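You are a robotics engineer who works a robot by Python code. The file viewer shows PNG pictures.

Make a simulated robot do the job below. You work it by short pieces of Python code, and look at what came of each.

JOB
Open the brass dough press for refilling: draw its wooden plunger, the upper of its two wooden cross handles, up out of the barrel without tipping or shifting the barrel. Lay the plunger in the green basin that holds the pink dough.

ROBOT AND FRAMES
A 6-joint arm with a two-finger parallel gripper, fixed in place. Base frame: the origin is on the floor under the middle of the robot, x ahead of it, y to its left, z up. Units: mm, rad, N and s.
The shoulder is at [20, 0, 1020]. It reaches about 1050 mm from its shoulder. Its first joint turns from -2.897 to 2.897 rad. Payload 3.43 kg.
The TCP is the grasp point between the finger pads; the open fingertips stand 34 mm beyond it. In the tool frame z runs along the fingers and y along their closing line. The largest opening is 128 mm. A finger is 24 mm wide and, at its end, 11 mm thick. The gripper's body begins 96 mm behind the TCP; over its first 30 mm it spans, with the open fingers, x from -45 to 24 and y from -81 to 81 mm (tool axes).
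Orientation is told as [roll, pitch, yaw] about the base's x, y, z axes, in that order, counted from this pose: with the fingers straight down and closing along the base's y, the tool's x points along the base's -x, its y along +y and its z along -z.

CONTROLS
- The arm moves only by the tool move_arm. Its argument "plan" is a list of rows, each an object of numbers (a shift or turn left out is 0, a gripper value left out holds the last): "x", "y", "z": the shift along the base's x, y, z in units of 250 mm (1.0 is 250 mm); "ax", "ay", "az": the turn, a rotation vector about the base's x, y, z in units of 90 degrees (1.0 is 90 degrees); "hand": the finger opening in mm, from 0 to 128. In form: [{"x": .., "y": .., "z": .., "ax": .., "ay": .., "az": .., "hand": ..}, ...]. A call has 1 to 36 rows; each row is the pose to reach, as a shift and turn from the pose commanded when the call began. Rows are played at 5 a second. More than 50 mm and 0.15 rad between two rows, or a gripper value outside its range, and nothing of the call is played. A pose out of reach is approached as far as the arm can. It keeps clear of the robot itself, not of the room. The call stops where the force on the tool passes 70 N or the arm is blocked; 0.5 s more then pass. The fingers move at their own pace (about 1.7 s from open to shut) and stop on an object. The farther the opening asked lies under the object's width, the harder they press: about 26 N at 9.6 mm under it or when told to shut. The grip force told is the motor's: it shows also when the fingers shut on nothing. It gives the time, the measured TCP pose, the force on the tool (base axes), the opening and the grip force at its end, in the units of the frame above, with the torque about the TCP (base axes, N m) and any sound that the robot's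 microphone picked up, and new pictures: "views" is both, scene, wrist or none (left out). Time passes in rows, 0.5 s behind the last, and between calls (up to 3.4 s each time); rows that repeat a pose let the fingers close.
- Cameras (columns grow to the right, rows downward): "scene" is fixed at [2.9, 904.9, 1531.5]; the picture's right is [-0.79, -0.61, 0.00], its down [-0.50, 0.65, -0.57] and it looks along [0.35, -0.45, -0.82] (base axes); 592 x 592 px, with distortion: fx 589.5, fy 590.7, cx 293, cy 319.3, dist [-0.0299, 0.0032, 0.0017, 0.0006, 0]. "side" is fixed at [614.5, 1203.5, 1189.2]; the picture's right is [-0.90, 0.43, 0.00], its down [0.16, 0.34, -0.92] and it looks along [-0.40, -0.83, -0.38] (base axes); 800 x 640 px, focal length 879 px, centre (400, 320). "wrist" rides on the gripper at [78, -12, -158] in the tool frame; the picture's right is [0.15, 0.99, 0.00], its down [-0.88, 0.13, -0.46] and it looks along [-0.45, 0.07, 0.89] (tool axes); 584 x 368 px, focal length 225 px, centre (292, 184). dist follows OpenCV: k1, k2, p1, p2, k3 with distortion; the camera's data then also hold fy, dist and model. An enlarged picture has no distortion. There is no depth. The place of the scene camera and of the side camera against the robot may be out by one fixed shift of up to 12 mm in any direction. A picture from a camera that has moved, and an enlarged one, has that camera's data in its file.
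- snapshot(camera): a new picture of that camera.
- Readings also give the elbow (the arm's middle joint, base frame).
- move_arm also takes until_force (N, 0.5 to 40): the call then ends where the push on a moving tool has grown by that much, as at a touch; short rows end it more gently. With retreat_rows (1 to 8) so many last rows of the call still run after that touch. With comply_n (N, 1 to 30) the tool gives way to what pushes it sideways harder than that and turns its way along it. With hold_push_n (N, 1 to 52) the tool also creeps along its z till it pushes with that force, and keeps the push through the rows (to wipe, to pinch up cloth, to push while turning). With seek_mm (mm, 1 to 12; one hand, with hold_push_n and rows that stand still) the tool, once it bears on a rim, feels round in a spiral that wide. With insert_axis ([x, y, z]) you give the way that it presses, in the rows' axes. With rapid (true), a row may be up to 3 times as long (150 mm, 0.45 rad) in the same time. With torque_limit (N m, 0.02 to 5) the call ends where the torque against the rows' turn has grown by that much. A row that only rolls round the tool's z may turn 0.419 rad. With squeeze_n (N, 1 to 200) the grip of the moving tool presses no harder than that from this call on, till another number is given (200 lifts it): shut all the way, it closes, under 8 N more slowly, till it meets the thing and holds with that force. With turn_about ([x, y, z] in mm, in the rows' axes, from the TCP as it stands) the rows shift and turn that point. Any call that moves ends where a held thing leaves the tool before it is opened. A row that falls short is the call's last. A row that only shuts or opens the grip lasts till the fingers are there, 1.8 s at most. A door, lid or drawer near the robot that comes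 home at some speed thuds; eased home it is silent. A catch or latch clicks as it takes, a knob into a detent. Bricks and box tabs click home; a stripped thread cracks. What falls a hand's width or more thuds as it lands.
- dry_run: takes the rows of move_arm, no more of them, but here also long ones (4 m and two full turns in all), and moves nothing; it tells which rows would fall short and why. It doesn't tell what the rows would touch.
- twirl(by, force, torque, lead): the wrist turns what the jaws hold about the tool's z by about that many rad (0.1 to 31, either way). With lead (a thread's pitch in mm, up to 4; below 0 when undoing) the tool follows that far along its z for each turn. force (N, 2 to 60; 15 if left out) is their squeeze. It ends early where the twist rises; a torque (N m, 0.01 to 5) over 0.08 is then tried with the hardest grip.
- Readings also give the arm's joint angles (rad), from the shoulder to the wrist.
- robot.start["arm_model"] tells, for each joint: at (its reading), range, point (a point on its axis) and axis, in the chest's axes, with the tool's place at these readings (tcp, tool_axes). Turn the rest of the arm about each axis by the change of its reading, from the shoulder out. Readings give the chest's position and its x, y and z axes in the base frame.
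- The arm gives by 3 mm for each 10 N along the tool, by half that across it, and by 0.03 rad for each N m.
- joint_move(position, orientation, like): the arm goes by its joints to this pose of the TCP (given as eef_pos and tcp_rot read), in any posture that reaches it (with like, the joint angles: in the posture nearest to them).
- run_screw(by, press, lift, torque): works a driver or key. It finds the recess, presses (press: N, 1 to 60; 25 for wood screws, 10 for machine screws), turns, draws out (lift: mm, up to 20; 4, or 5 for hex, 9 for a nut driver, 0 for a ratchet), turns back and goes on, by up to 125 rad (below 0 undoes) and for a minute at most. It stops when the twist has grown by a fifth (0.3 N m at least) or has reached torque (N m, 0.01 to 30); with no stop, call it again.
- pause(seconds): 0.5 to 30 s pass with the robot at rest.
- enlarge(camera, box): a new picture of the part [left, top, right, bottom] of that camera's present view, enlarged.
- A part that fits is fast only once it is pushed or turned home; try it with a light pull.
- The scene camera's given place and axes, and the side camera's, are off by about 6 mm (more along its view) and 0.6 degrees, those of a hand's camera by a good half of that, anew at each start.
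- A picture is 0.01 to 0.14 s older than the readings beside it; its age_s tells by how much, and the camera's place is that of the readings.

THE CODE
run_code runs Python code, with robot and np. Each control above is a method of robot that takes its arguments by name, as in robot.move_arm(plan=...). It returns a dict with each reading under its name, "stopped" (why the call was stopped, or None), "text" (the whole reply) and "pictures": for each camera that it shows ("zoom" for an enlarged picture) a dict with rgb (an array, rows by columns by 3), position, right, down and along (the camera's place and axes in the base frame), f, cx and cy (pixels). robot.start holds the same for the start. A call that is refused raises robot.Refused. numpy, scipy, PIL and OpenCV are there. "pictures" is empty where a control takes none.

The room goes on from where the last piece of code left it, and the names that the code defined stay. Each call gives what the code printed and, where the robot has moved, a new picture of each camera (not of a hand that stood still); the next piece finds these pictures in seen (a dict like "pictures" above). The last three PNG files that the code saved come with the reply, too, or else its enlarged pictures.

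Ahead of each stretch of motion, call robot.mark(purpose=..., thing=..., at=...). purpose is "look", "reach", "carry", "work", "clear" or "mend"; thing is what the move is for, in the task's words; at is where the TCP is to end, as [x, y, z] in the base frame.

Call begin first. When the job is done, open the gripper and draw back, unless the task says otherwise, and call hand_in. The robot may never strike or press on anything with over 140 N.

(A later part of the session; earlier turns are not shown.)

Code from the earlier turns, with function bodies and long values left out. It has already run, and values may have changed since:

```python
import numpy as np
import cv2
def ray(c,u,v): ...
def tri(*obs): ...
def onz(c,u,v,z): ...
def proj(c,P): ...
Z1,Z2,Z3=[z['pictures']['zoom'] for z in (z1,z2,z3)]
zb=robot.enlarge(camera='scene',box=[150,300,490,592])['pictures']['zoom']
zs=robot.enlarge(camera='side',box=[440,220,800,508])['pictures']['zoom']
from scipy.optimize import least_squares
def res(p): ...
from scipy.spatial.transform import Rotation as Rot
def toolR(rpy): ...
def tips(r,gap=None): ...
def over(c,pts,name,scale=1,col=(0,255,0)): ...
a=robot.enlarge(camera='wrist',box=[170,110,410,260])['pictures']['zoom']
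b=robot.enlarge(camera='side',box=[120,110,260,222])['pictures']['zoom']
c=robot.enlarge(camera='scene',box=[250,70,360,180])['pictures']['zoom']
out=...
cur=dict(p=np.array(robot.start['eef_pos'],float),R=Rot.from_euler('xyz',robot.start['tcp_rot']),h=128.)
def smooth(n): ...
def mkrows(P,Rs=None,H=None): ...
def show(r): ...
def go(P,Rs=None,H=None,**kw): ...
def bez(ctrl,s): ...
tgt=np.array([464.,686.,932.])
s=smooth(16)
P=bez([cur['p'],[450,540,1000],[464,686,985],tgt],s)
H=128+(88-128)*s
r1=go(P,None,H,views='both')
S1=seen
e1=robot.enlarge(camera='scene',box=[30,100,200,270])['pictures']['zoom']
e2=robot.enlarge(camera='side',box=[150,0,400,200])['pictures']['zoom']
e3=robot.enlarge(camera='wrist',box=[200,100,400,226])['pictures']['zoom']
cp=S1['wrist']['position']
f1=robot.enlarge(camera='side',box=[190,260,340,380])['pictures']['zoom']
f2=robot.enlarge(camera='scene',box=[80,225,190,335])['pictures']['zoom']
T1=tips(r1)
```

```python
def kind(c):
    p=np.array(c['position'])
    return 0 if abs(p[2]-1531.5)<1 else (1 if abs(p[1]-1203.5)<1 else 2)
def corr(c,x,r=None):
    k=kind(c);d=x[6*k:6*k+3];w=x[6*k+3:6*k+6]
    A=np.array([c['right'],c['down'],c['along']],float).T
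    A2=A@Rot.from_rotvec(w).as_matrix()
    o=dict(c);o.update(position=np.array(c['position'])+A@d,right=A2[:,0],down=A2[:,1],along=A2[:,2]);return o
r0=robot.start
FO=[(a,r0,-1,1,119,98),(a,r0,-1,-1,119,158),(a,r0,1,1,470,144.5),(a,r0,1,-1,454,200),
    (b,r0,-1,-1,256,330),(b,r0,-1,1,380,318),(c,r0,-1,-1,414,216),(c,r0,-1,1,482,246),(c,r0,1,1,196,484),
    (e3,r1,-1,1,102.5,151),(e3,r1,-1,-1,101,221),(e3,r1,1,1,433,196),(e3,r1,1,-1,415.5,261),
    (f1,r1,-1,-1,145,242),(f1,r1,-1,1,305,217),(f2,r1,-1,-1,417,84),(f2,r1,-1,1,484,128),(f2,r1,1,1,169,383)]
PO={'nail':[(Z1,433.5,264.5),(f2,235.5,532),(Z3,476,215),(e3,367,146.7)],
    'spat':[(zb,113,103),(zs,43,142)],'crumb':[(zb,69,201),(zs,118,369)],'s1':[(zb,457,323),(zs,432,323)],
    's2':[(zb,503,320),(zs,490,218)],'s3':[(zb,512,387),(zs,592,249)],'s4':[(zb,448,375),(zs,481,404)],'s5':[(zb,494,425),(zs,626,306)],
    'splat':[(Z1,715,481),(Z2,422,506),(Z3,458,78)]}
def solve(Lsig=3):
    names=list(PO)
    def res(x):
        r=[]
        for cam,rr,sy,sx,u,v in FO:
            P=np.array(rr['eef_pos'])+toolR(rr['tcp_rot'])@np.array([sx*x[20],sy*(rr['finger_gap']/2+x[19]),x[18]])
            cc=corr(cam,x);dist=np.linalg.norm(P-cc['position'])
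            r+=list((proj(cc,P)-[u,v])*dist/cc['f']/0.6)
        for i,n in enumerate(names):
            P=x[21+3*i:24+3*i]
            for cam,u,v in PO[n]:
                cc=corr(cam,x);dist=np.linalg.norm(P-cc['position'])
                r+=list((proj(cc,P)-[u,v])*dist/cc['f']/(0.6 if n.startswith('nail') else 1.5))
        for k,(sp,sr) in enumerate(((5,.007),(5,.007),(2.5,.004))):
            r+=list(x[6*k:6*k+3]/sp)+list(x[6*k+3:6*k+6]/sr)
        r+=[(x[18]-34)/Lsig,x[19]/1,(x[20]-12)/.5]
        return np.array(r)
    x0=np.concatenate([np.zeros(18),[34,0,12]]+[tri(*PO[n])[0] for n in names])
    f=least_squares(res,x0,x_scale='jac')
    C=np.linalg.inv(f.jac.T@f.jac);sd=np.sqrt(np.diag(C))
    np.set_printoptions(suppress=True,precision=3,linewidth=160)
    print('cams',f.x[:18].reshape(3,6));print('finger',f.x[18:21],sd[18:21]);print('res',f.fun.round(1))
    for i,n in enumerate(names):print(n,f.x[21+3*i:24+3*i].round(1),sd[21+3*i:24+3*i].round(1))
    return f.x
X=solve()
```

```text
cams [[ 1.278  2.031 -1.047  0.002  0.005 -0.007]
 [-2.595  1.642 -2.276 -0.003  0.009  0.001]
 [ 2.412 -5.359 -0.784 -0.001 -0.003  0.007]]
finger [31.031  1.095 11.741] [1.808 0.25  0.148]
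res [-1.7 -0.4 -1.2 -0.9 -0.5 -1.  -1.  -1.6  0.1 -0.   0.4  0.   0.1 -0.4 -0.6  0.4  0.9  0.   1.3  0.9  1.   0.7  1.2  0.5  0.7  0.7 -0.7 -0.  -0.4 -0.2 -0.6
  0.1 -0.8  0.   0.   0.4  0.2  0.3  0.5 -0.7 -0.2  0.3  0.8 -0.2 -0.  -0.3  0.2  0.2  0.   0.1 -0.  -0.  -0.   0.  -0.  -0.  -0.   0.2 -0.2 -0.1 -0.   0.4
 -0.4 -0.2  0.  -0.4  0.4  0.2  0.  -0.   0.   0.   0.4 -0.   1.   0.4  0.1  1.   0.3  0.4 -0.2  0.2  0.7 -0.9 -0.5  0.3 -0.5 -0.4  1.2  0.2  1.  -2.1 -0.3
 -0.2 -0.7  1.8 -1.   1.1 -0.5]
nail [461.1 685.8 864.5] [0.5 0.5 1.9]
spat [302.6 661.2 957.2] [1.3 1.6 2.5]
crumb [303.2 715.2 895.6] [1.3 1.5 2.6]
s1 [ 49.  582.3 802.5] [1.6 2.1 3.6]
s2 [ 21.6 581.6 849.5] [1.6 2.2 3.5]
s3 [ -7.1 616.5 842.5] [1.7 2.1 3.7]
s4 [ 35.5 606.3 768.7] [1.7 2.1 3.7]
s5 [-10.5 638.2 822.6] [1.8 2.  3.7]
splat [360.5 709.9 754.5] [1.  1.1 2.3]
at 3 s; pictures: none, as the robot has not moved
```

```python
X_=solve(30)
C=lambda cam:corr(cam,X)
zt=863.5
for u,v in out: print((u,v),onz(C(Z2),u,v,zt))
print('wrist apex', onz(C(e3),585/2,265/2,zt),onz(C(e3),883/2,285/2,zt),'lower',onz(C(e3),552/2,250/2,zt-29),onz(C(e3),893/2,270/2,zt-15))
g1=robot.enlarge(camera='side',box=[230,420,360,524])['pictures']['zoom']
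g2=robot.enlarge(camera='side',box=[60,460,190,564])['pictures']['zoom']
pts=[[461,686+32,z] for z in np.arange(863.5,830,-5)]
over(C(g1),np.array(pts+[[461,686+36,z] for z in np.arange(848.5,830,-5)]),'a.png')
e=onz(C(Z2),48,104,zt)
over(C(g2),np.array([[e[0],e[1],z] for z in np.arange(863.5,840,-5)]),'b.png')
pts=[[461+18*np.cos(t),686+18*np.sin(t),z] for t in np.linspace(0,np.pi,9) for z in (750,755)]
over(C(Z1),np.array(pts),'c.png')
```

```text
cams [[ 1.218  1.527 -2.046  0.002  0.005 -0.006]
 [-2.612  0.303 -2.626 -0.003  0.009  0.002]
 [ 2.343 -4.688 -2.028 -0.001 -0.002  0.007]]
finger [29.361  1.048 11.733] [2.26  0.253 0.148]
res [-1.7 -0.4 -1.3 -0.9 -0.5 -1.  -1.  -1.6  0.1  0.   0.4  0.   0.1 -0.4 -0.6  0.4  1.  -0.1  1.3  0.9  1.   0.8  1.2  0.5  0.7  0.7 -0.7 -0.1 -0.3 -0.3 -0.6
  0.1 -0.8  0.1  0.   0.4  0.2  0.3  0.5 -0.6 -0.2  0.3  0.8 -0.2 -0.  -0.3  0.2  0.2  0.   0.  -0.  -0.  -0.   0.  -0.  -0.  -0.   0.2 -0.2 -0.1 -0.   0.4
 -0.3 -0.2  0.  -0.4  0.4  0.2  0.  -0.   0.   0.   0.4 -0.   1.   0.4  0.1  1.   0.2  0.3 -0.4  0.3  0.7 -0.9 -0.5  0.1 -0.5 -0.4  1.2  0.2  0.9 -1.9 -0.8
 -0.3 -0.6  1.8 -0.2  1.  -0.5]
nail [461.2 685.7 866.2] [0.5 0.5 2.3]
spat [302.7 661.2 958.8] [1.3 1.6 2.8]
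crumb [303.3 715.2 897.2] [1.3 1.5 2.9]
s1 [ 49.3 582.4 804.2] [1.6 2.1 3.8]
s2 [ 21.8 581.6 851.2] [1.7 2.2 3.7]
s3 [ -6.9 616.5 844.2] [1.8 2.1 3.9]
s4 [ 35.7 606.3 770.3] [1.7 2.1 4. ]
s5 [-10.2 638.2 824.2] [1.8 2.  4. ]
splat [360.6 709.8 756.2] [1.  1.1 2.7]
(48, 104) [593.3 698.  863.5]
(86, 73) [594.2 674.9 863.5]
(130, 99) [565.8 672.4 863.5]
(180, 130) [533.5 670.2 863.5]
(220, 155) [508.2 668.5 863.5]
(270, 172) [483.2 661.  863.5]
(305, 182) [466.6 655.1 863.5]
(325, 195) [454.2 654.5 863.5]
(340, 212) [442.1 656.9 863.5]
(360, 250) [420.4 665.8 863.5]
(385, 285) [398.6 672.  863.5]
(430, 325) [368.9 674.5 863.5]
(485, 364) [337.1 674.  863.5]
(447, 406) [335.5 698.5 863.5]
(400, 377) [360.7 700.8 863.5]
(340, 338) [394.4 703.  863.5]
(280, 313) [423.8 710.2 863.5]
(235, 298) [444.7 716.9 863.5]
(210, 283) [459.  718.4 863.5]
(196, 262) [472.1 714.8 863.5]
(185, 238) [485.6 709.2 863.5]
(160, 205) [508.1 704.1 863.5]
(110, 155) [547.5 699.6 863.5]
wrist apex [459.8 652.9 863.5] [455.5 716.7 863.5] lower [466.2 647.1 834.5] [456.1 722.9 848.5]
at 3 s; pictures: a.png, b.png, c.png
```

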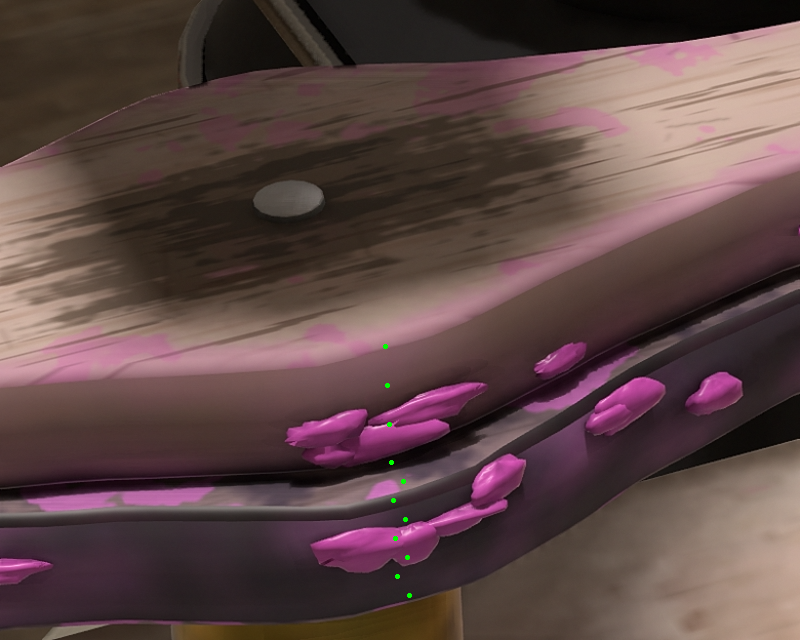

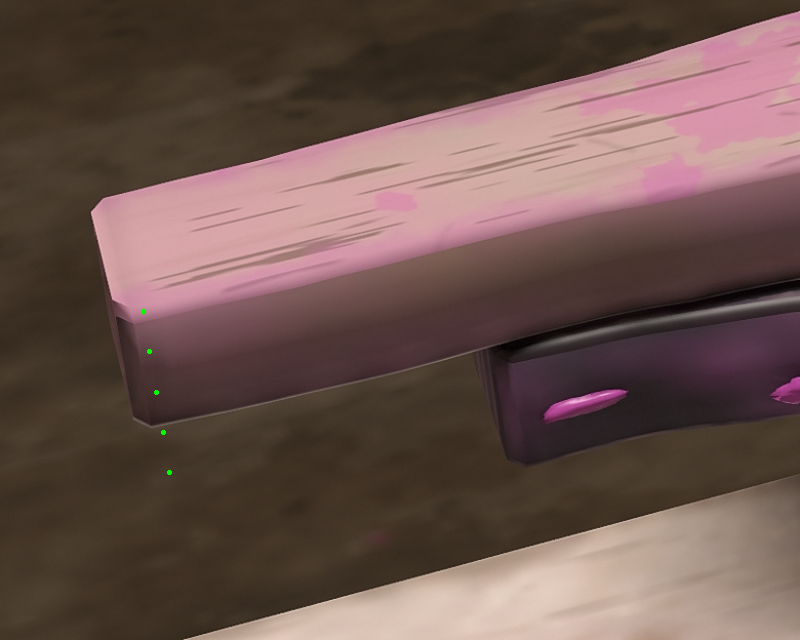

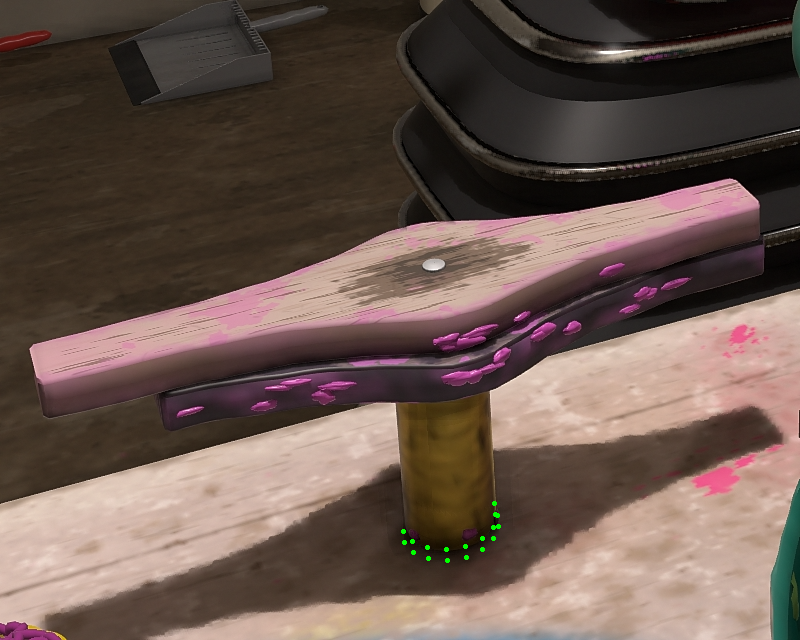

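```python
print(r1['stopped'],cur['p'],cur['R'].as_rotvec())
cur['p']=np.array(r1['eef_pos'],float);cur['R']=Rot.from_euler('xyz',r1['tcp_rot'])
from scipy.spatial.transform import Slerp
def slerp(Ra,Rb,s): 
    return Slerp([0,1],Rot.concatenate([Ra,Rb]))(np.clip(s,0,1))
RG=Rot.from_euler('y',-23,degrees=True)
pre=np.array([454.5,685.7,910.])
s=smooth(9)
P=bez([cur['p'],[455,670,960],[454.5,685.7,940],pre],s)
Rs=slerp(cur['R'],RG,np.minimum(1,np.sin(np.pi/2*np.arange(1,10)/8)**1.3))
H=100+(84-100)*s
P2=np.vstack([P,[[454.5,685.7,z] for z in (886,920,960,1000,1010)]])
Rs2=Rot.concatenate([Rs]+[RG]*5)
print(robot.dry_run(plan=mkrows(P2,Rs2))['text'])
print(np.round([ (Rs[i]*(Rs[i-1] if i else cur['R']).inv()).magnitude() for i in range(9)],3))
```

```text
None [464. 686. 932.] [0.    0.    0.001]
every row is in reach
[0.048 0.067 0.072 0.069 0.06  0.046 0.029 0.01  0.01 ]
at 3 s; pictures: scene, wrist, side
```

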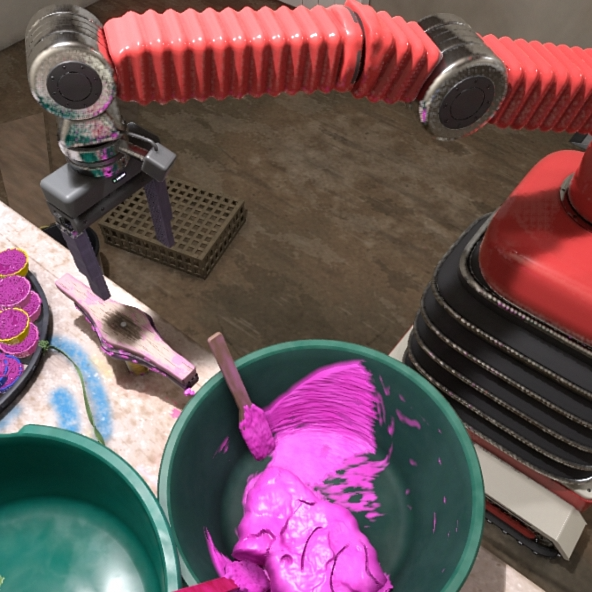

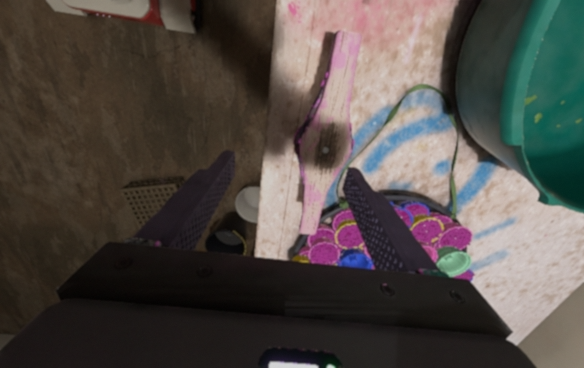

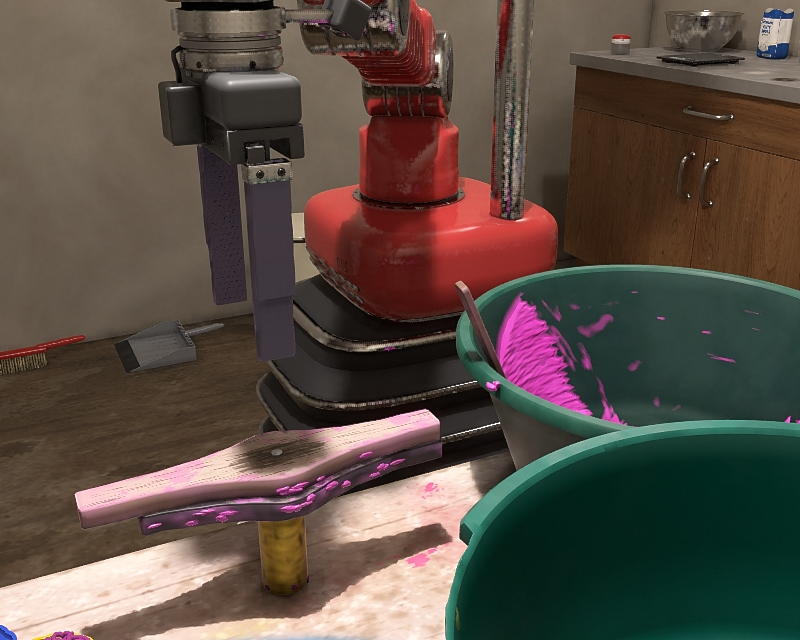

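```python
def go(P,Rs=None,H=None,**kw):
    rows=mkrows(P,Rs,H)
    t=robot.dry_run(plan=rows)['text']
    assert 'every row is in reach' in t,t
    r=robot.move_arm(plan=rows,**kw)
    if r['stopped'] is None and 'out of reach' not in r['text']:
        cur['p']=np.array(P[-1],float)
        if Rs is not None: cur['R']=Rs[len(P)-1]
    else:
        cur['p']=np.array(r['eef_pos'],float);cur['R']=Rot.from_euler('xyz',r['tcp_rot'])
    print(r['text'])
    return r
robot.mark(purpose='reach',thing='wooden plunger',at=pre.tolist())
r2=go(P,Rs,H)
h1=robot.enlarge(camera='side',box=[200,360,380,504])['pictures']['zoom']
h2=robot.enlarge(camera='wrist',box=[210,110,370,211])['pictures']['zoom']
h3=robot.enlarge(camera='scene',box=[70,260,180,370])['pictures']['zoom']
```

```text
time: 5.4
eef_pos: [452.8, 685.4, 907.4]
tcp_rot: [-0.006, -0.397, 0.003]
contact_force: [0.4, -0.4, 0.0]
moment: [0.0, -0.01, 0.02]
finger_gap: 84.0
grip_force: 0.0
joint angles: [-1.117, 1.038, 0.0, 0.749, -0.384, 1.204, 1.227]
elbow: [183.9, 324.2, 1188.3]
joints allow a turn about the tool's z of: [1.745, -4.189]
chest position: [-0.2, -0.2, 1018.0]
chest axes: [[1.0, 0.0, -0.0003], [0.0, 1.0, -0.0001], [0.0003, 0.0001, 1.0]]
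at 5 s; pictures: scene, wrist, side, 042_zoom.png, 043_zoom.png, 044_zoom.png
```

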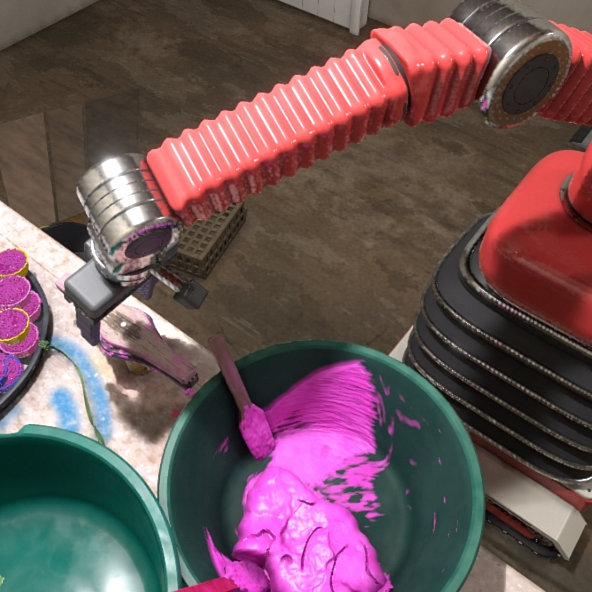

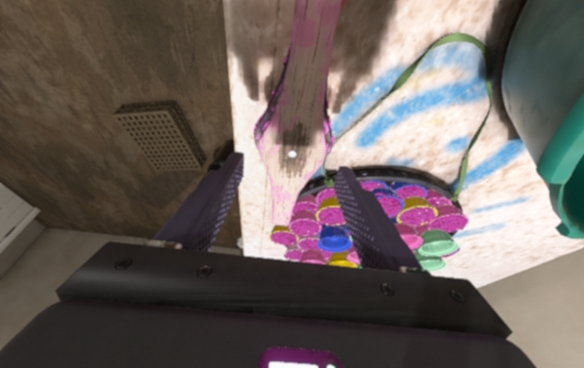

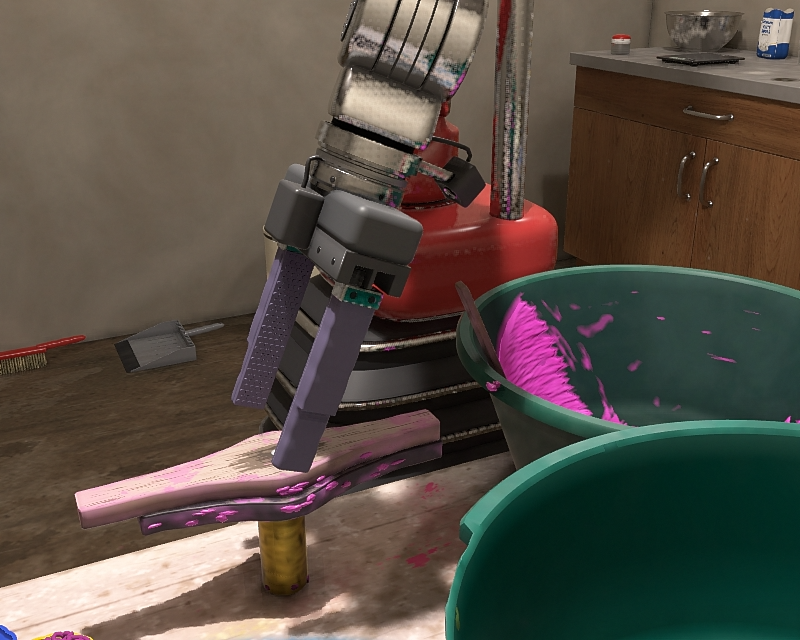

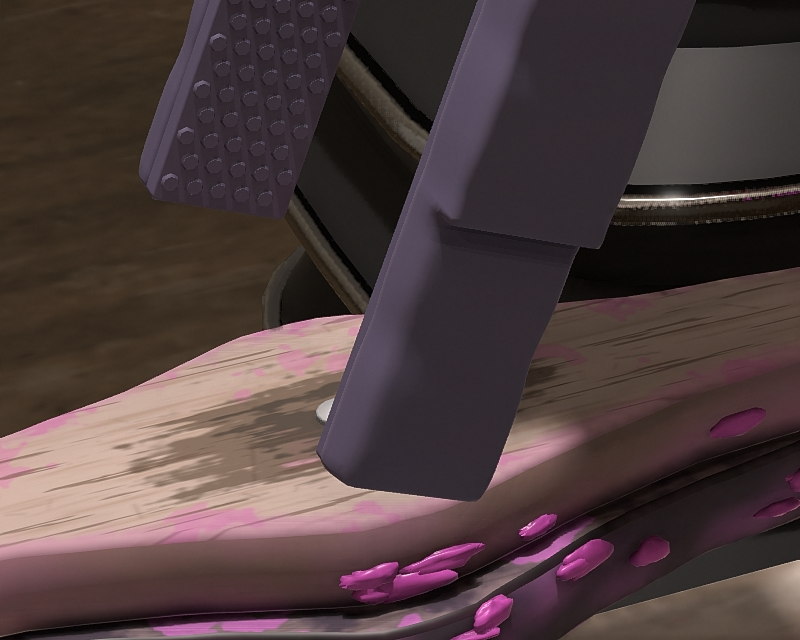

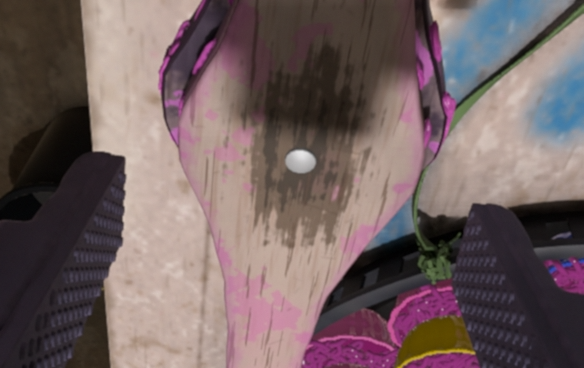

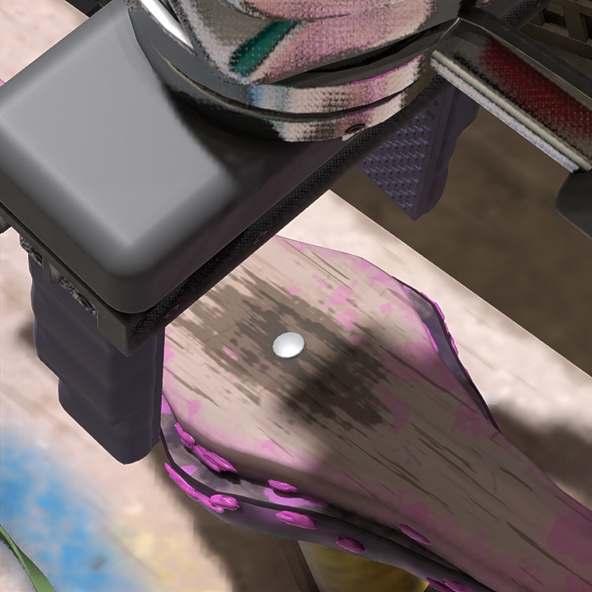

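```python
FO+=[(h1,r2,-1,-1,155,199),(h1,r2,-1,1,284,219),(h3,r2,-1,1,415,221),(h3,r2,1,1,156,448),
     (h2,r2,-1,1,125,157),(h2,r2,-1,-1,122,243),(h2,r2,1,1,473,205),(h2,r2,1,-1,453,286)]
PO['nail']+=[(h2,300.5,161),(h3,288.5,345)]
X=solve(3)
zt=X[23]-1.2
print('top',zt)
for uv in [(180,125),(179,140),(186,170),(421,125),(423,160),(419,180)]: print(uv,onz(C(h2),*uv,zt-1))
R=toolR(r2['tcp_rot']);p=np.array(r2['eef_pos'])
for sy in(-1,1):
    for sx in(1,-1): print(sy,sx,(p+R@np.array([sx*X[20],sy*(42),X[18]])).round(1))
print('spatula gap',np.array(seen['wrist']['position'])-X[24:27])
```

```text
cams [[-3.42   3.671  4.396  0.001  0.011 -0.008]
 [-2.595  7.781 -0.253 -0.001  0.009  0.001]
 [ 3.258 -7.113  2.623  0.002 -0.007  0.006]]
finger [36.147  1.409 11.709] [0.917 0.203 0.128]
res [-1.2 -0.4 -0.8 -1.2 -0.4 -0.8 -0.7 -1.6  0.5 -0.1  0.6 -0.   0.1 -0.5 -0.6  0.5  0.4  0.4  1.5  0.9  1.3  0.4  1.4  0.7  1.1  0.6 -0.6 -0.9 -0.4 -1.1 -1.2
 -0.4 -1.2 -0.4 -1.6  0.8 -0.2  1.  -0.   1.4  0.9  0.3  2.3 -1.6 -0.6  0.  -0.9  0.2  0.1 -0.6 -0.3 -0.2  0.6  0.3  0.1  0.  -0.4  0.2  0.2 -0.9  0.1  1.6
  0.3  0.  -0.  -0.   0.   0.   0.   0.3 -0.2 -0.2 -0.   0.3 -0.2 -0.1 -0.   0.5 -0.4 -0.3 -0.   0.7 -0.6 -0.3  0.  -0.2  0.2  0.1 -0.   0.2 -0.2 -0.1  0.4
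 -0.2  1.   0.7 -0.   1.  -0.7  0.7  0.9  0.1  1.6 -1.2 -0.5  1.6 -0.1 -0.2  1.2  0.2  1.3 -2.8  1.   0.4 -1.8  1.4  0.7  1.4 -0.6]
nail [460.8 685.1 858.5] [0.5 0.3 1. ]
spat [302.9 661.  951.9] [1.3 1.6 2. ]
crumb [303.3 714.7 890.1] [1.3 1.5 2.1]
s1 [ 49.  581.6 797.4] [1.5 2.  3.2]
s2 [ 21.8 581.1 844.5] [1.5 2.1 3.1]
s3 [ -6.9 616.  837.5] [1.6 2.  3.3]
s4 [ 35.3 605.5 763.4] [1.5 2.  3.3]
s5 [-10.3 637.7 817.5] [1.6 2.  3.4]
splat [360.1 708.8 748.5] [0.9 1.  1.6]
top 857.2889308150751
(180, 125) [455.1 653.4 856.3]
(179, 140) [460.2 653.2 856.3]
(186, 170) [470.4 655.2 856.3]
(421, 125) [444.3 713.  856.3]
(423, 160) [455.4 716.2 856.3]
(419, 180) [462.5 716.8 856.3]
-1 1 [456.  643.2 869.8]
-1 -1 [477.6 643.3 878.8]
1 1 [455.9 727.2 869.3]
1 -1 [477.5 727.3 878.4]
spatula gap [17.182 13.194 72.011]
at 5 s; pictures: none, as the robot has not moved
```

```python
cur['p']=np.array(r2['eef_pos'],float);cur['R']=Rot.from_euler('xyz',r2['tcp_rot'])
RG=Rot.from_euler('xyz',[0,-0.397,0.0])
gp=np.array([453.0,684.9,884.8])
s=smooth(4)
P=cur['p']+np.outer(s,gp-cur['p'])
robot.mark(purpose='reach',thing='wooden plunger',at=gp.tolist())
r3=go(P,slerp(cur['R'],RG,s),84+(76-84)*s)
h4=robot.enlarge(camera='side',box=[220,420,370,540])['pictures']['zoom']
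h5=robot.enlarge(camera='wrist',box=[220,115,360,203])['pictures']['zoom']
h6=robot.enlarge(camera='scene',box=[75,290,175,390])['pictures']['zoom']
```

```text
time: 6.7
eef_pos: [453.2, 684.6, 886.0]
tcp_rot: [0.0, -0.392, 0.001]
contact_force: [-0.6, 0.4, -0.8]
moment: [0.03, -0.02, 0.02]
finger_gap: 76.3
grip_force: 0.0
joint angles: [-1.114, 1.044, 0.0, 0.791, -0.384, 1.154, 1.243]
elbow: [183.0, 328.5, 1186.8]
joints allow a turn about the tool's z of: [1.745, -4.189]
chest position: [-0.2, -0.2, 1018.0]
chest axes: [[1.0, 0.0, -0.0003], [0.0, 1.0, -0.0001], [0.0003, 0.0001, 1.0]]
at 7 s; pictures: scene, wrist, side, 048_zoom.png, 049_zoom.png, 050_zoom.png
```

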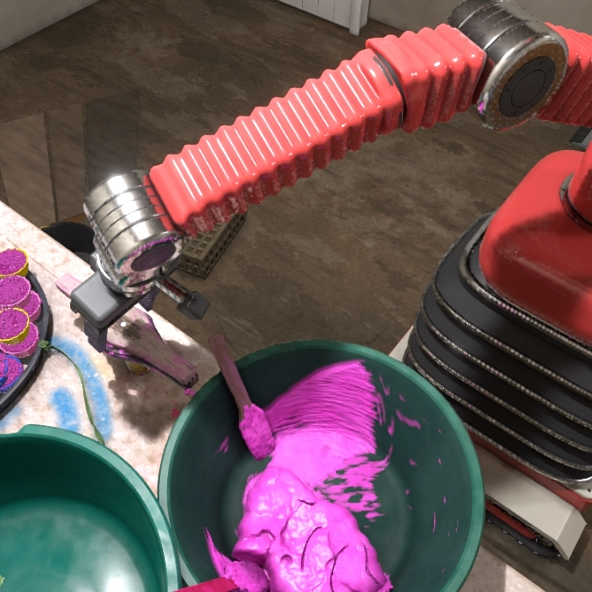

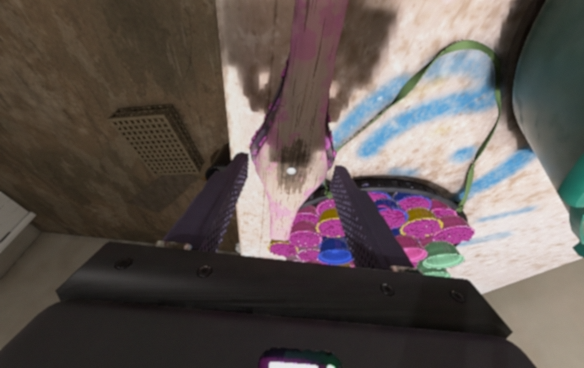

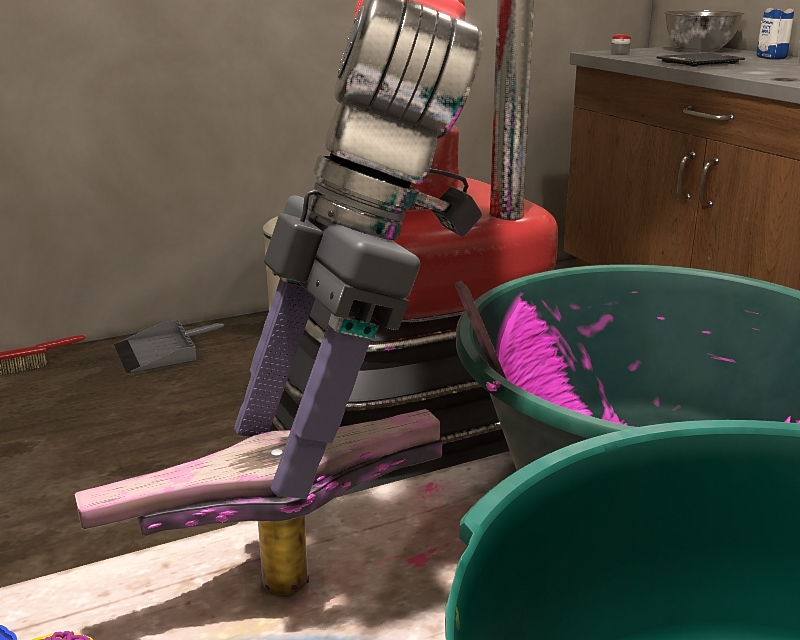

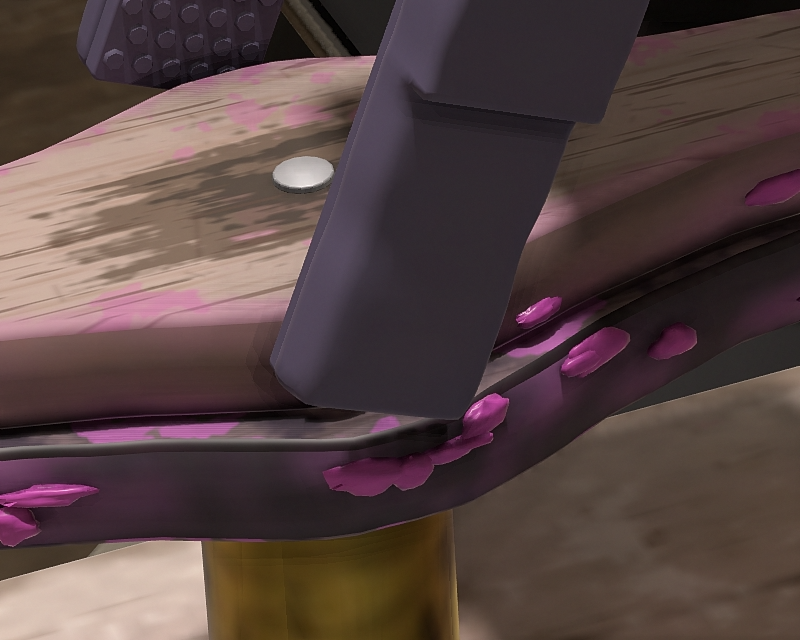

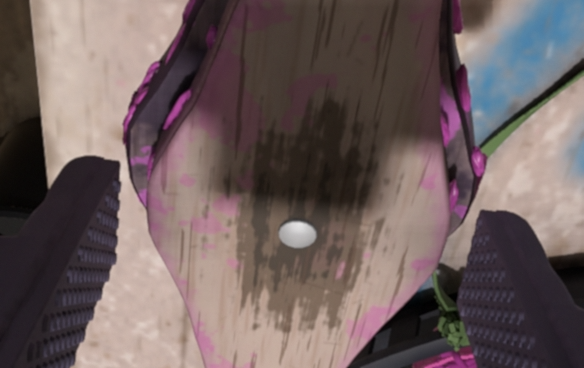

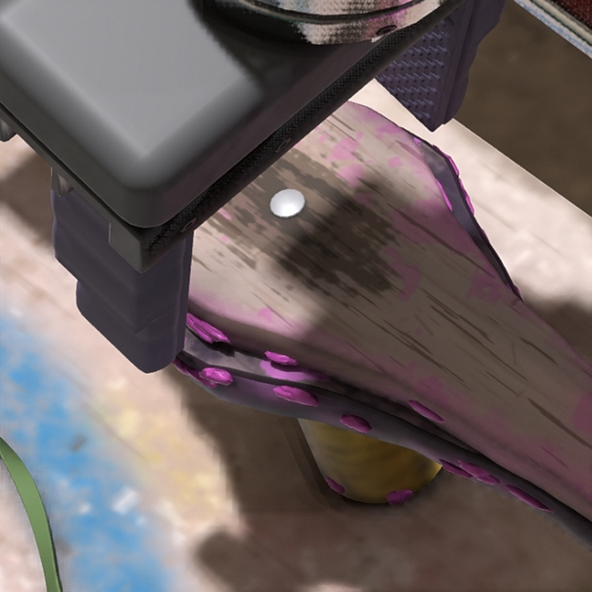

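```python
gp=cur['p']+[0,0.6,-0.8]
robot.mark(purpose='reach',thing='wooden plunger',at=gp.tolist())
r4=go([gp]*5,None,[71,67,63,56,52])
h7=robot.enlarge(camera='side',box=[220,420,370,540])['pictures']['zoom']
h8=robot.enlarge(camera='wrist',box=[220,115,360,203])['pictures']['zoom']
h9=robot.enlarge(camera='side',box=[60,380,460,640])['pictures']['zoom']
```

```text
time: 8.1
eef_pos: [452.4, 685.7, 884.6]
tcp_rot: [0.0, -0.39, 0.001]
contact_force: [-0.5, 0.4, 0.6]
mean force: [-0.18, 0.1, -0.32]
moment: [0.0, 0.02, 0.02]
finger_gap: 62.2
grip_force: 25.1
joint angles: [-1.114, 1.051, 0.0, 0.78, -0.38, 1.159, 1.241]
elbow: [182.0, 328.1, 1182.4]
joints allow a turn about the tool's z of: [1.745, -4.189]
chest position: [-0.2, -0.2, 1018.0]
chest axes: [[1.0, 0.0, -0.0003], [0.0, 1.0, -0.0001], [0.0003, 0.0001, 1.0]]
at 8 s; pictures: scene, wrist, side, 054_zoom.png, 055_zoom.png, 056_zoom.png
```

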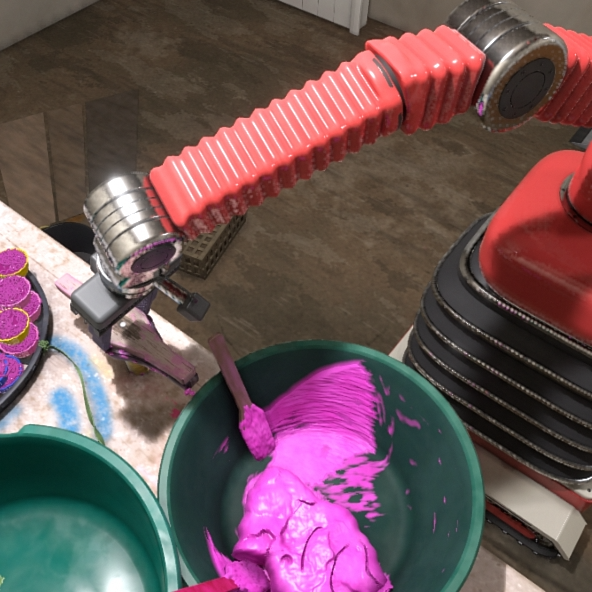

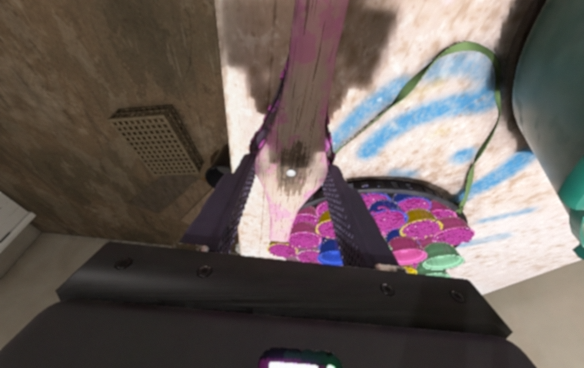

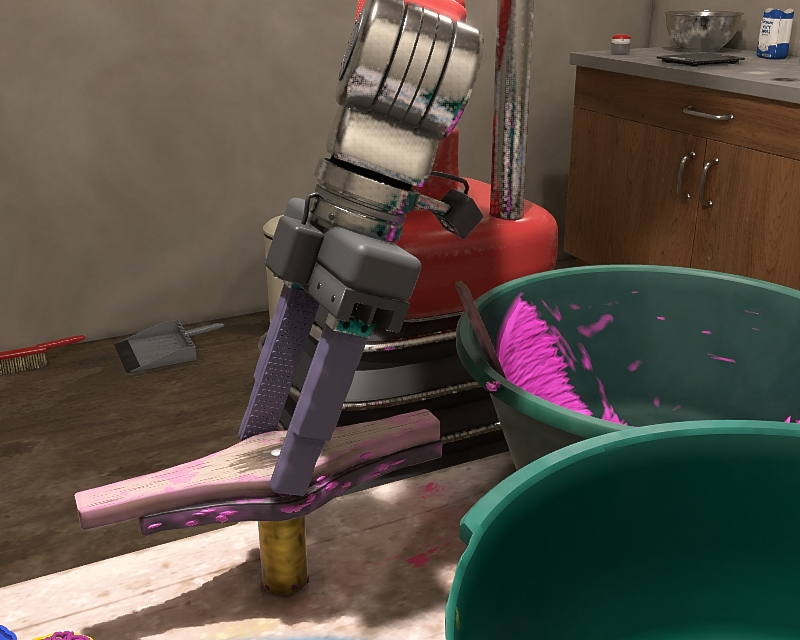

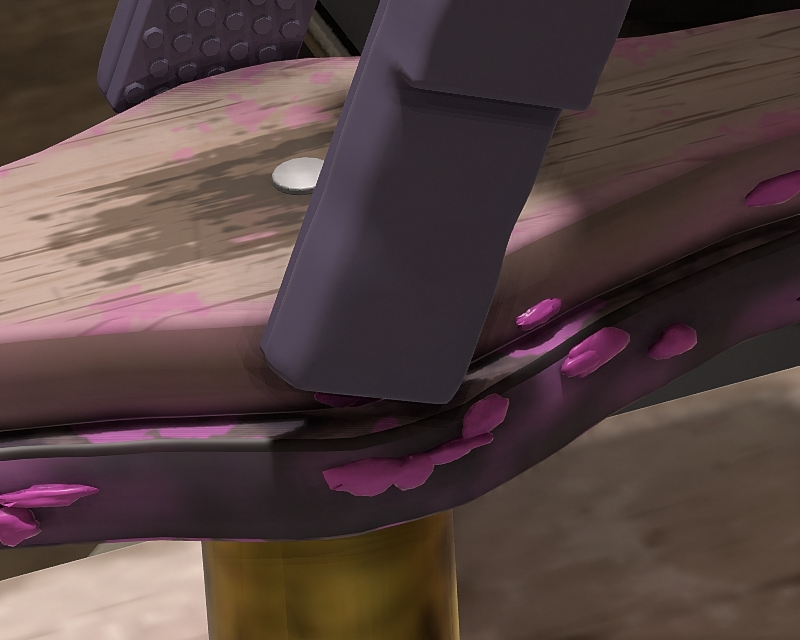

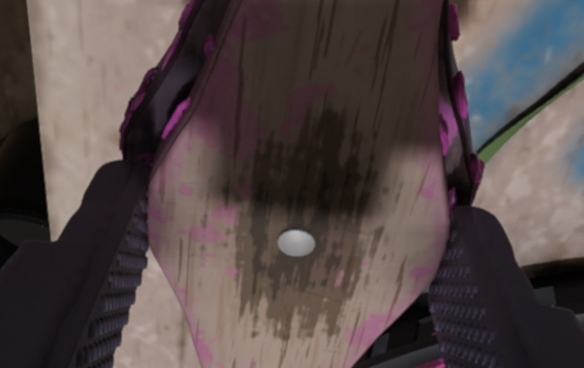

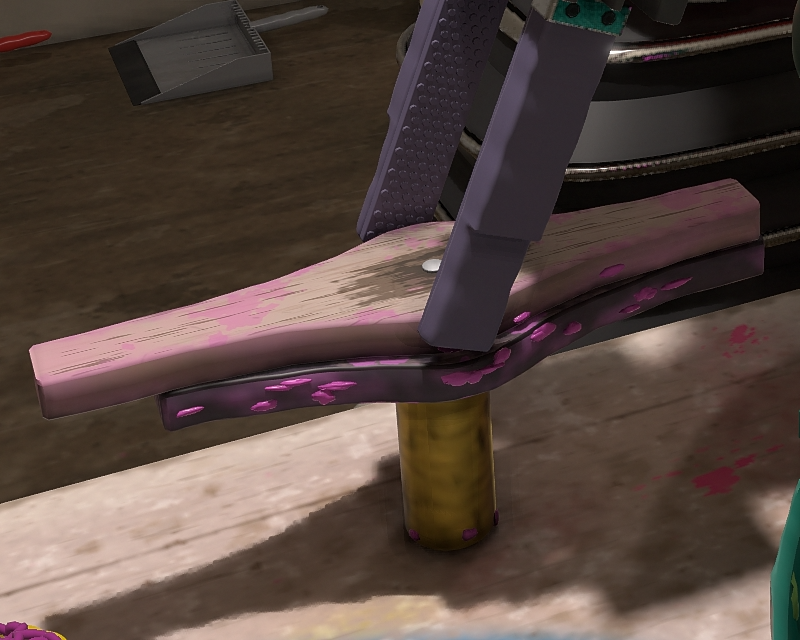

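```python
g0=cur['p'].copy()
robot.mark(purpose='work',thing='wooden plunger',at=(g0+[0,0,115]).tolist())
P=g0+np.outer([2,6,12,18,24,28,30],[0,0,1])
r5=go(P)
i1=robot.enlarge(camera='side',box=[60,320,460,640])['pictures']['zoom']
i2=robot.enlarge(camera='side',box=[200,400,400,560])['pictures']['zoom']
```

```text
time: 9.8
eef_pos: [453.5, 685.3, 913.4]
tcp_rot: [-0.002, -0.391, 0.001]
contact_force: [-0.8, 0.7, -0.8]
moment: [-0.11, 0.01, 0.01]
finger_gap: 62.2
grip_force: 25.4
joint angles: [-1.114, 1.035, 0.0, 0.738, -0.375, 1.215, 1.218]
elbow: [180.7, 323.3, 1187.7]
joints allow a turn about the tool's z of: [1.745, -4.189]
chest position: [-0.2, -0.2, 1018.0]
chest axes: [[1.0, 0.0, -0.0003], [0.0, 1.0, -0.0001], [0.0003, 0.0001, 1.0]]
at 10 s; pictures: scene, wrist, side, 060_zoom.png, 061_zoom.png
```

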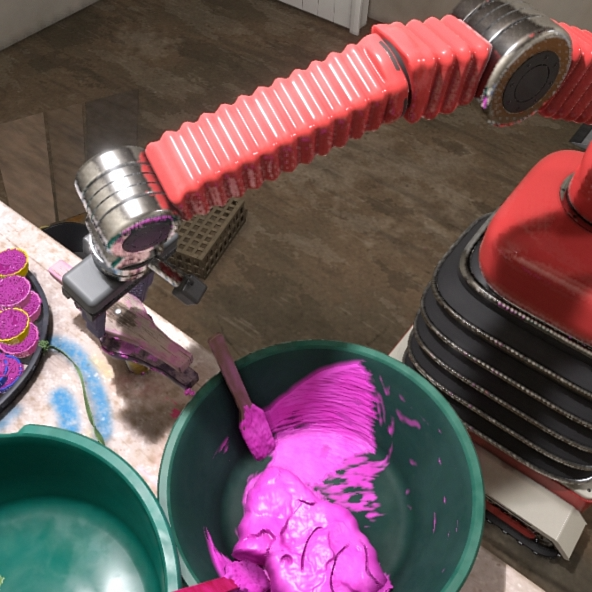

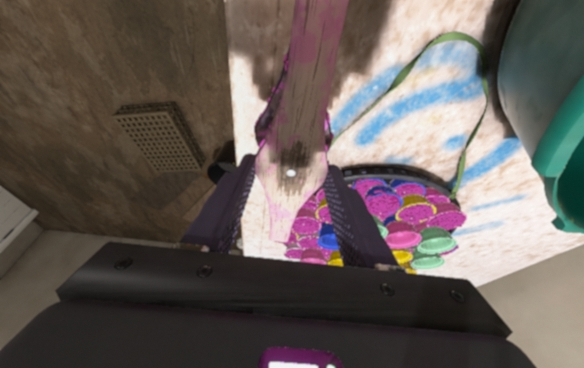

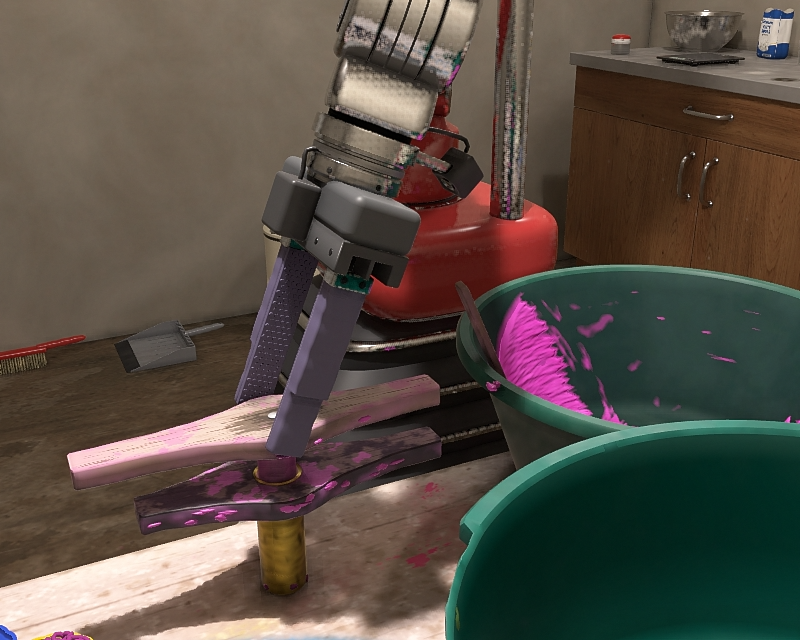

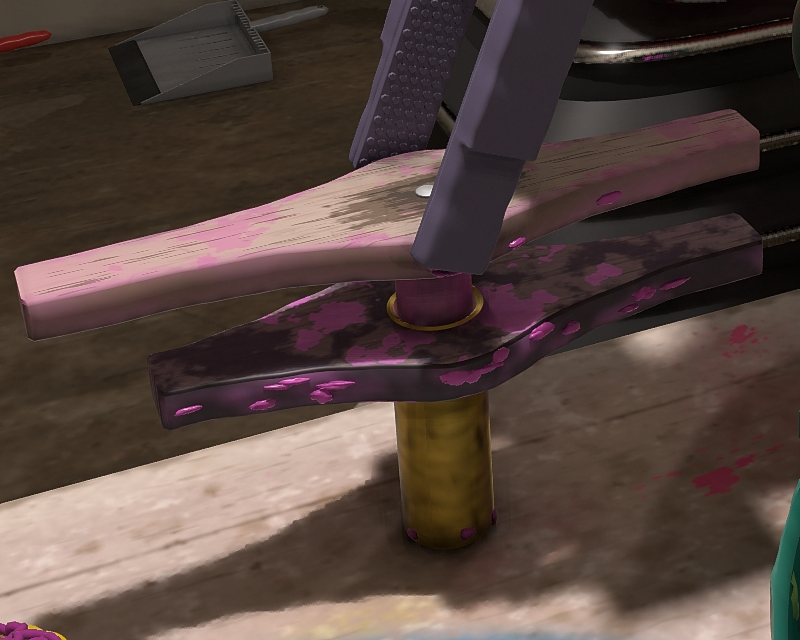

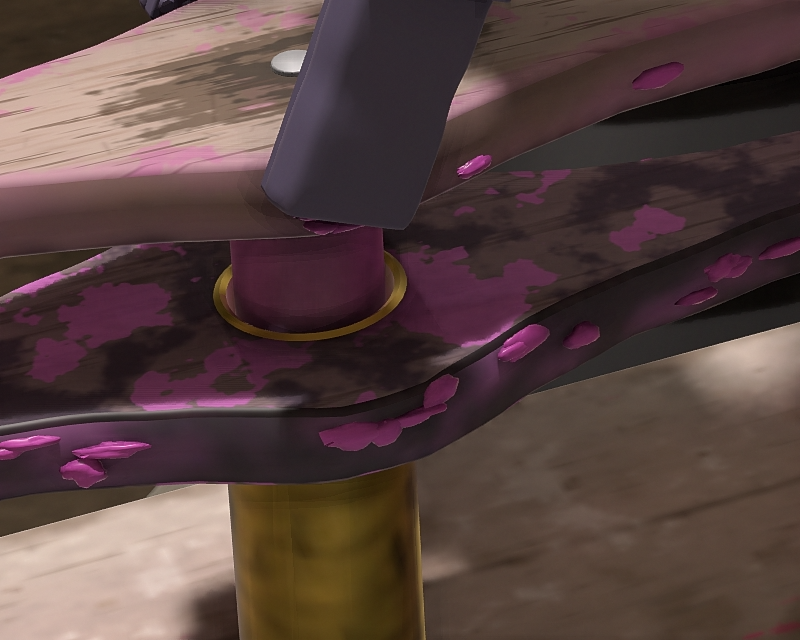

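```python
j1=robot.enlarge(camera='side',box=[200,470,400,630])
print(j1['text'])
j1=j1['pictures']['zoom']
j2=robot.enlarge(camera='scene',box=[40,250,230,440])['pictures']['zoom']
import glob
print(sorted(glob.glob('**/*.png',recursive=True))[:12])
def shift(A,B,u,v,w=14,sr=10):
    a_=cv2.cvtColor(A,cv2.COLOR_RGB2GRAY).astype(np.float32);b_=cv2.cvtColor(B,cv2.COLOR_RGB2GRAY).astype(np.float32)
    m=cv2.matchTemplate(b_[v-w-sr:v+w+sr,u-w-sr:u+w+sr],a_[v-w:v+w,u-w:u+w],cv2.TM_CCOEFF_NORMED)
    y,x=np.unravel_index(m.argmax(),m.shape)
    sub=lambda l,c_,r:0.5*(l-r)/(l-2*c_+r)
    try: return round(x-sr+sub(*m[y,x-1:x+2]),1),round(y-sr+sub(*m[y-1:y+2,x]),1),round(float(m.max()),2)
    except Exception: return x-sr,y-sr,m.max()
for uv in [(190,412),(265,405),(465,377),(572,327),(660,292),(414,536),(471,534),(450,548)]: print('side',uv,shift(Z1['rgb'],i1['rgb'],*uv))
for uv in [(222,322),(265,333),(298,347),(385,385),(320,385),(490,400)]: print('scene',uv,shift(Z2['rgb'],j2['rgb'],*uv,w=10))
```

```text
4.00 times; it has an f, cx and cy of its own
['a.png', 'b.png', 'c.png', 'pics/000_scene.png', 'pics/000_side.png', 'pics/000_wrist.png', 'pics/001_scene.png', 'pics/001_side.png', 'pics/001_wrist.png', 'pics/002_zoom.png', 'pics/003_zoom.png', 'pics/004_zoom.png']
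side (190, 412) (np.float64(-1.9), np.float64(-1.0), 0.98)
side (265, 405) (np.float64(-1.6), np.float64(-0.9), 0.88)
side (465, 377) (np.float64(-8.8), np.float64(5.8), 0.53)
side (572, 327) (np.float64(0.4), np.float64(4.1), 0.52)
side (660, 292) (np.float64(1.5), np.float64(1.3), 0.69)
side (414, 536) (np.float64(-1.8), np.float64(-1.1), 0.91)
side (471, 534) (np.float64(-2.1), np.float64(-1.2), 0.96)
side (450, 548) (np.float64(-2.3), np.float64(-1.1), 0.96)
scene (222, 322) (np.float64(6.2), np.float64(-0.0), 0.23)
scene (265, 333) (np.float64(-0.2), np.float64(-1.0), 0.92)
scene (298, 347) (np.float64(-1.7), np.float64(2.2), 0.6)
scene (385, 385) (np.float64(-3.7), np.float64(-0.1), 0.73)
scene (320, 385) (np.float64(0.6), np.float64(-1.8), 0.79)
scene (490, 400) (np.float64(0.7), np.float64(-1.0), 0.93)
at 10 s; pictures: 063_zoom.png, 064_zoom.png
```

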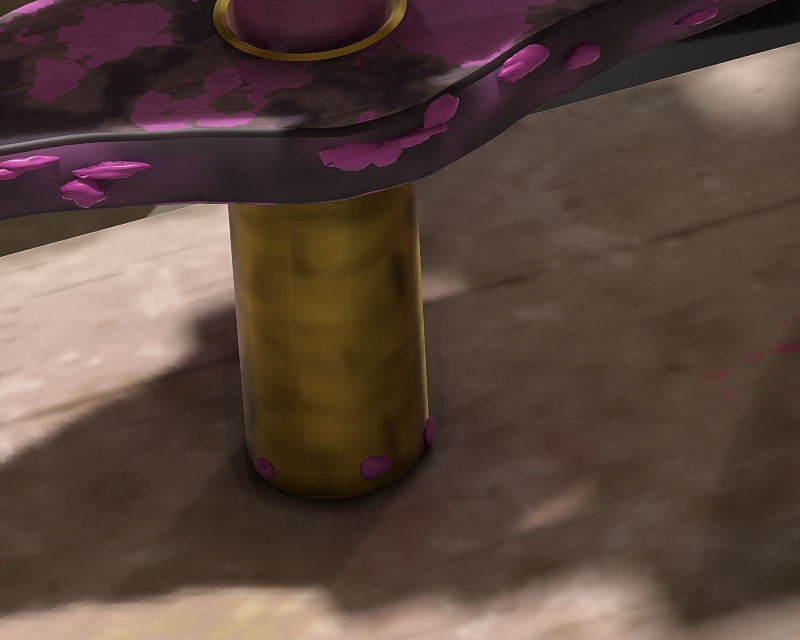

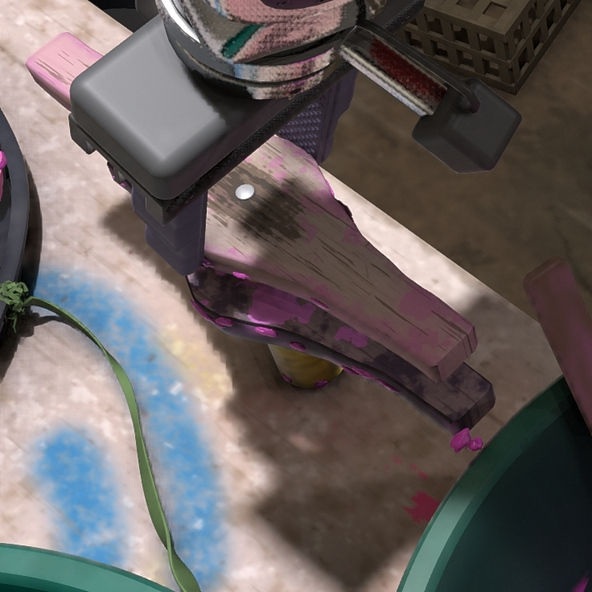

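```python
dz=np.array([33,39,47,56,65,74,83,92,100,107,111,112.])
P=g0+np.outer(dz,[0,0,1])+np.outer(np.minimum(1,np.arange(1,13)/4),[-0.4,0,0])
robot.mark(purpose='work',thing='wooden plunger',at=P[-1].tolist())
r6=go(P)
k1=robot.enlarge(camera='side',box=[40,240,500,608])['pictures']['zoom']
k2=robot.enlarge(camera='side',box=[60,320,460,640])['pictures']['zoom']
for uv in [(190,412),(265,405),(414,536),(471,534),(450,548)]: print('side',uv,shift(Z1['rgb'],k2['rgb'],*uv))
```

```text
time: 12.6
eef_pos: [453.7, 685.6, 996.9]
tcp_rot: [0.0, -0.389, 0.001]
contact_force: [-0.1, 0.0, -1.8]
moment: [-0.02, 0.0, 0.03]
finger_gap: 62.2
grip_force: 24.8
joint angles: [-1.114, 1.033, 0.0, 0.534, -0.353, 1.405, 1.143]
elbow: [180.7, 323.3, 1187.7]
joints allow a turn about the tool's z of: [1.745, -4.014]
chest position: [-0.2, -0.2, 1018.0]
chest axes: [[1.0, 0.0, -0.0003], [0.0, 1.0, -0.0001], [0.0003, 0.0001, 1.0]]
side (190, 412) (np.float64(0.1), np.float64(0.0), 0.97)
side (265, 405) (np.float64(0.0), np.float64(0.0), 0.89)
side (414, 536) (np.float64(0.0), np.float64(-0.1), 0.98)
side (471, 534) (np.float64(-0.1), np.float64(-0.1), 0.98)
side (450, 548) (np.float64(-0.2), np.float64(-0.1), 0.98)
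at 13 s; pictures: scene, wrist, side, 067_zoom.png, 068_zoom.png
```

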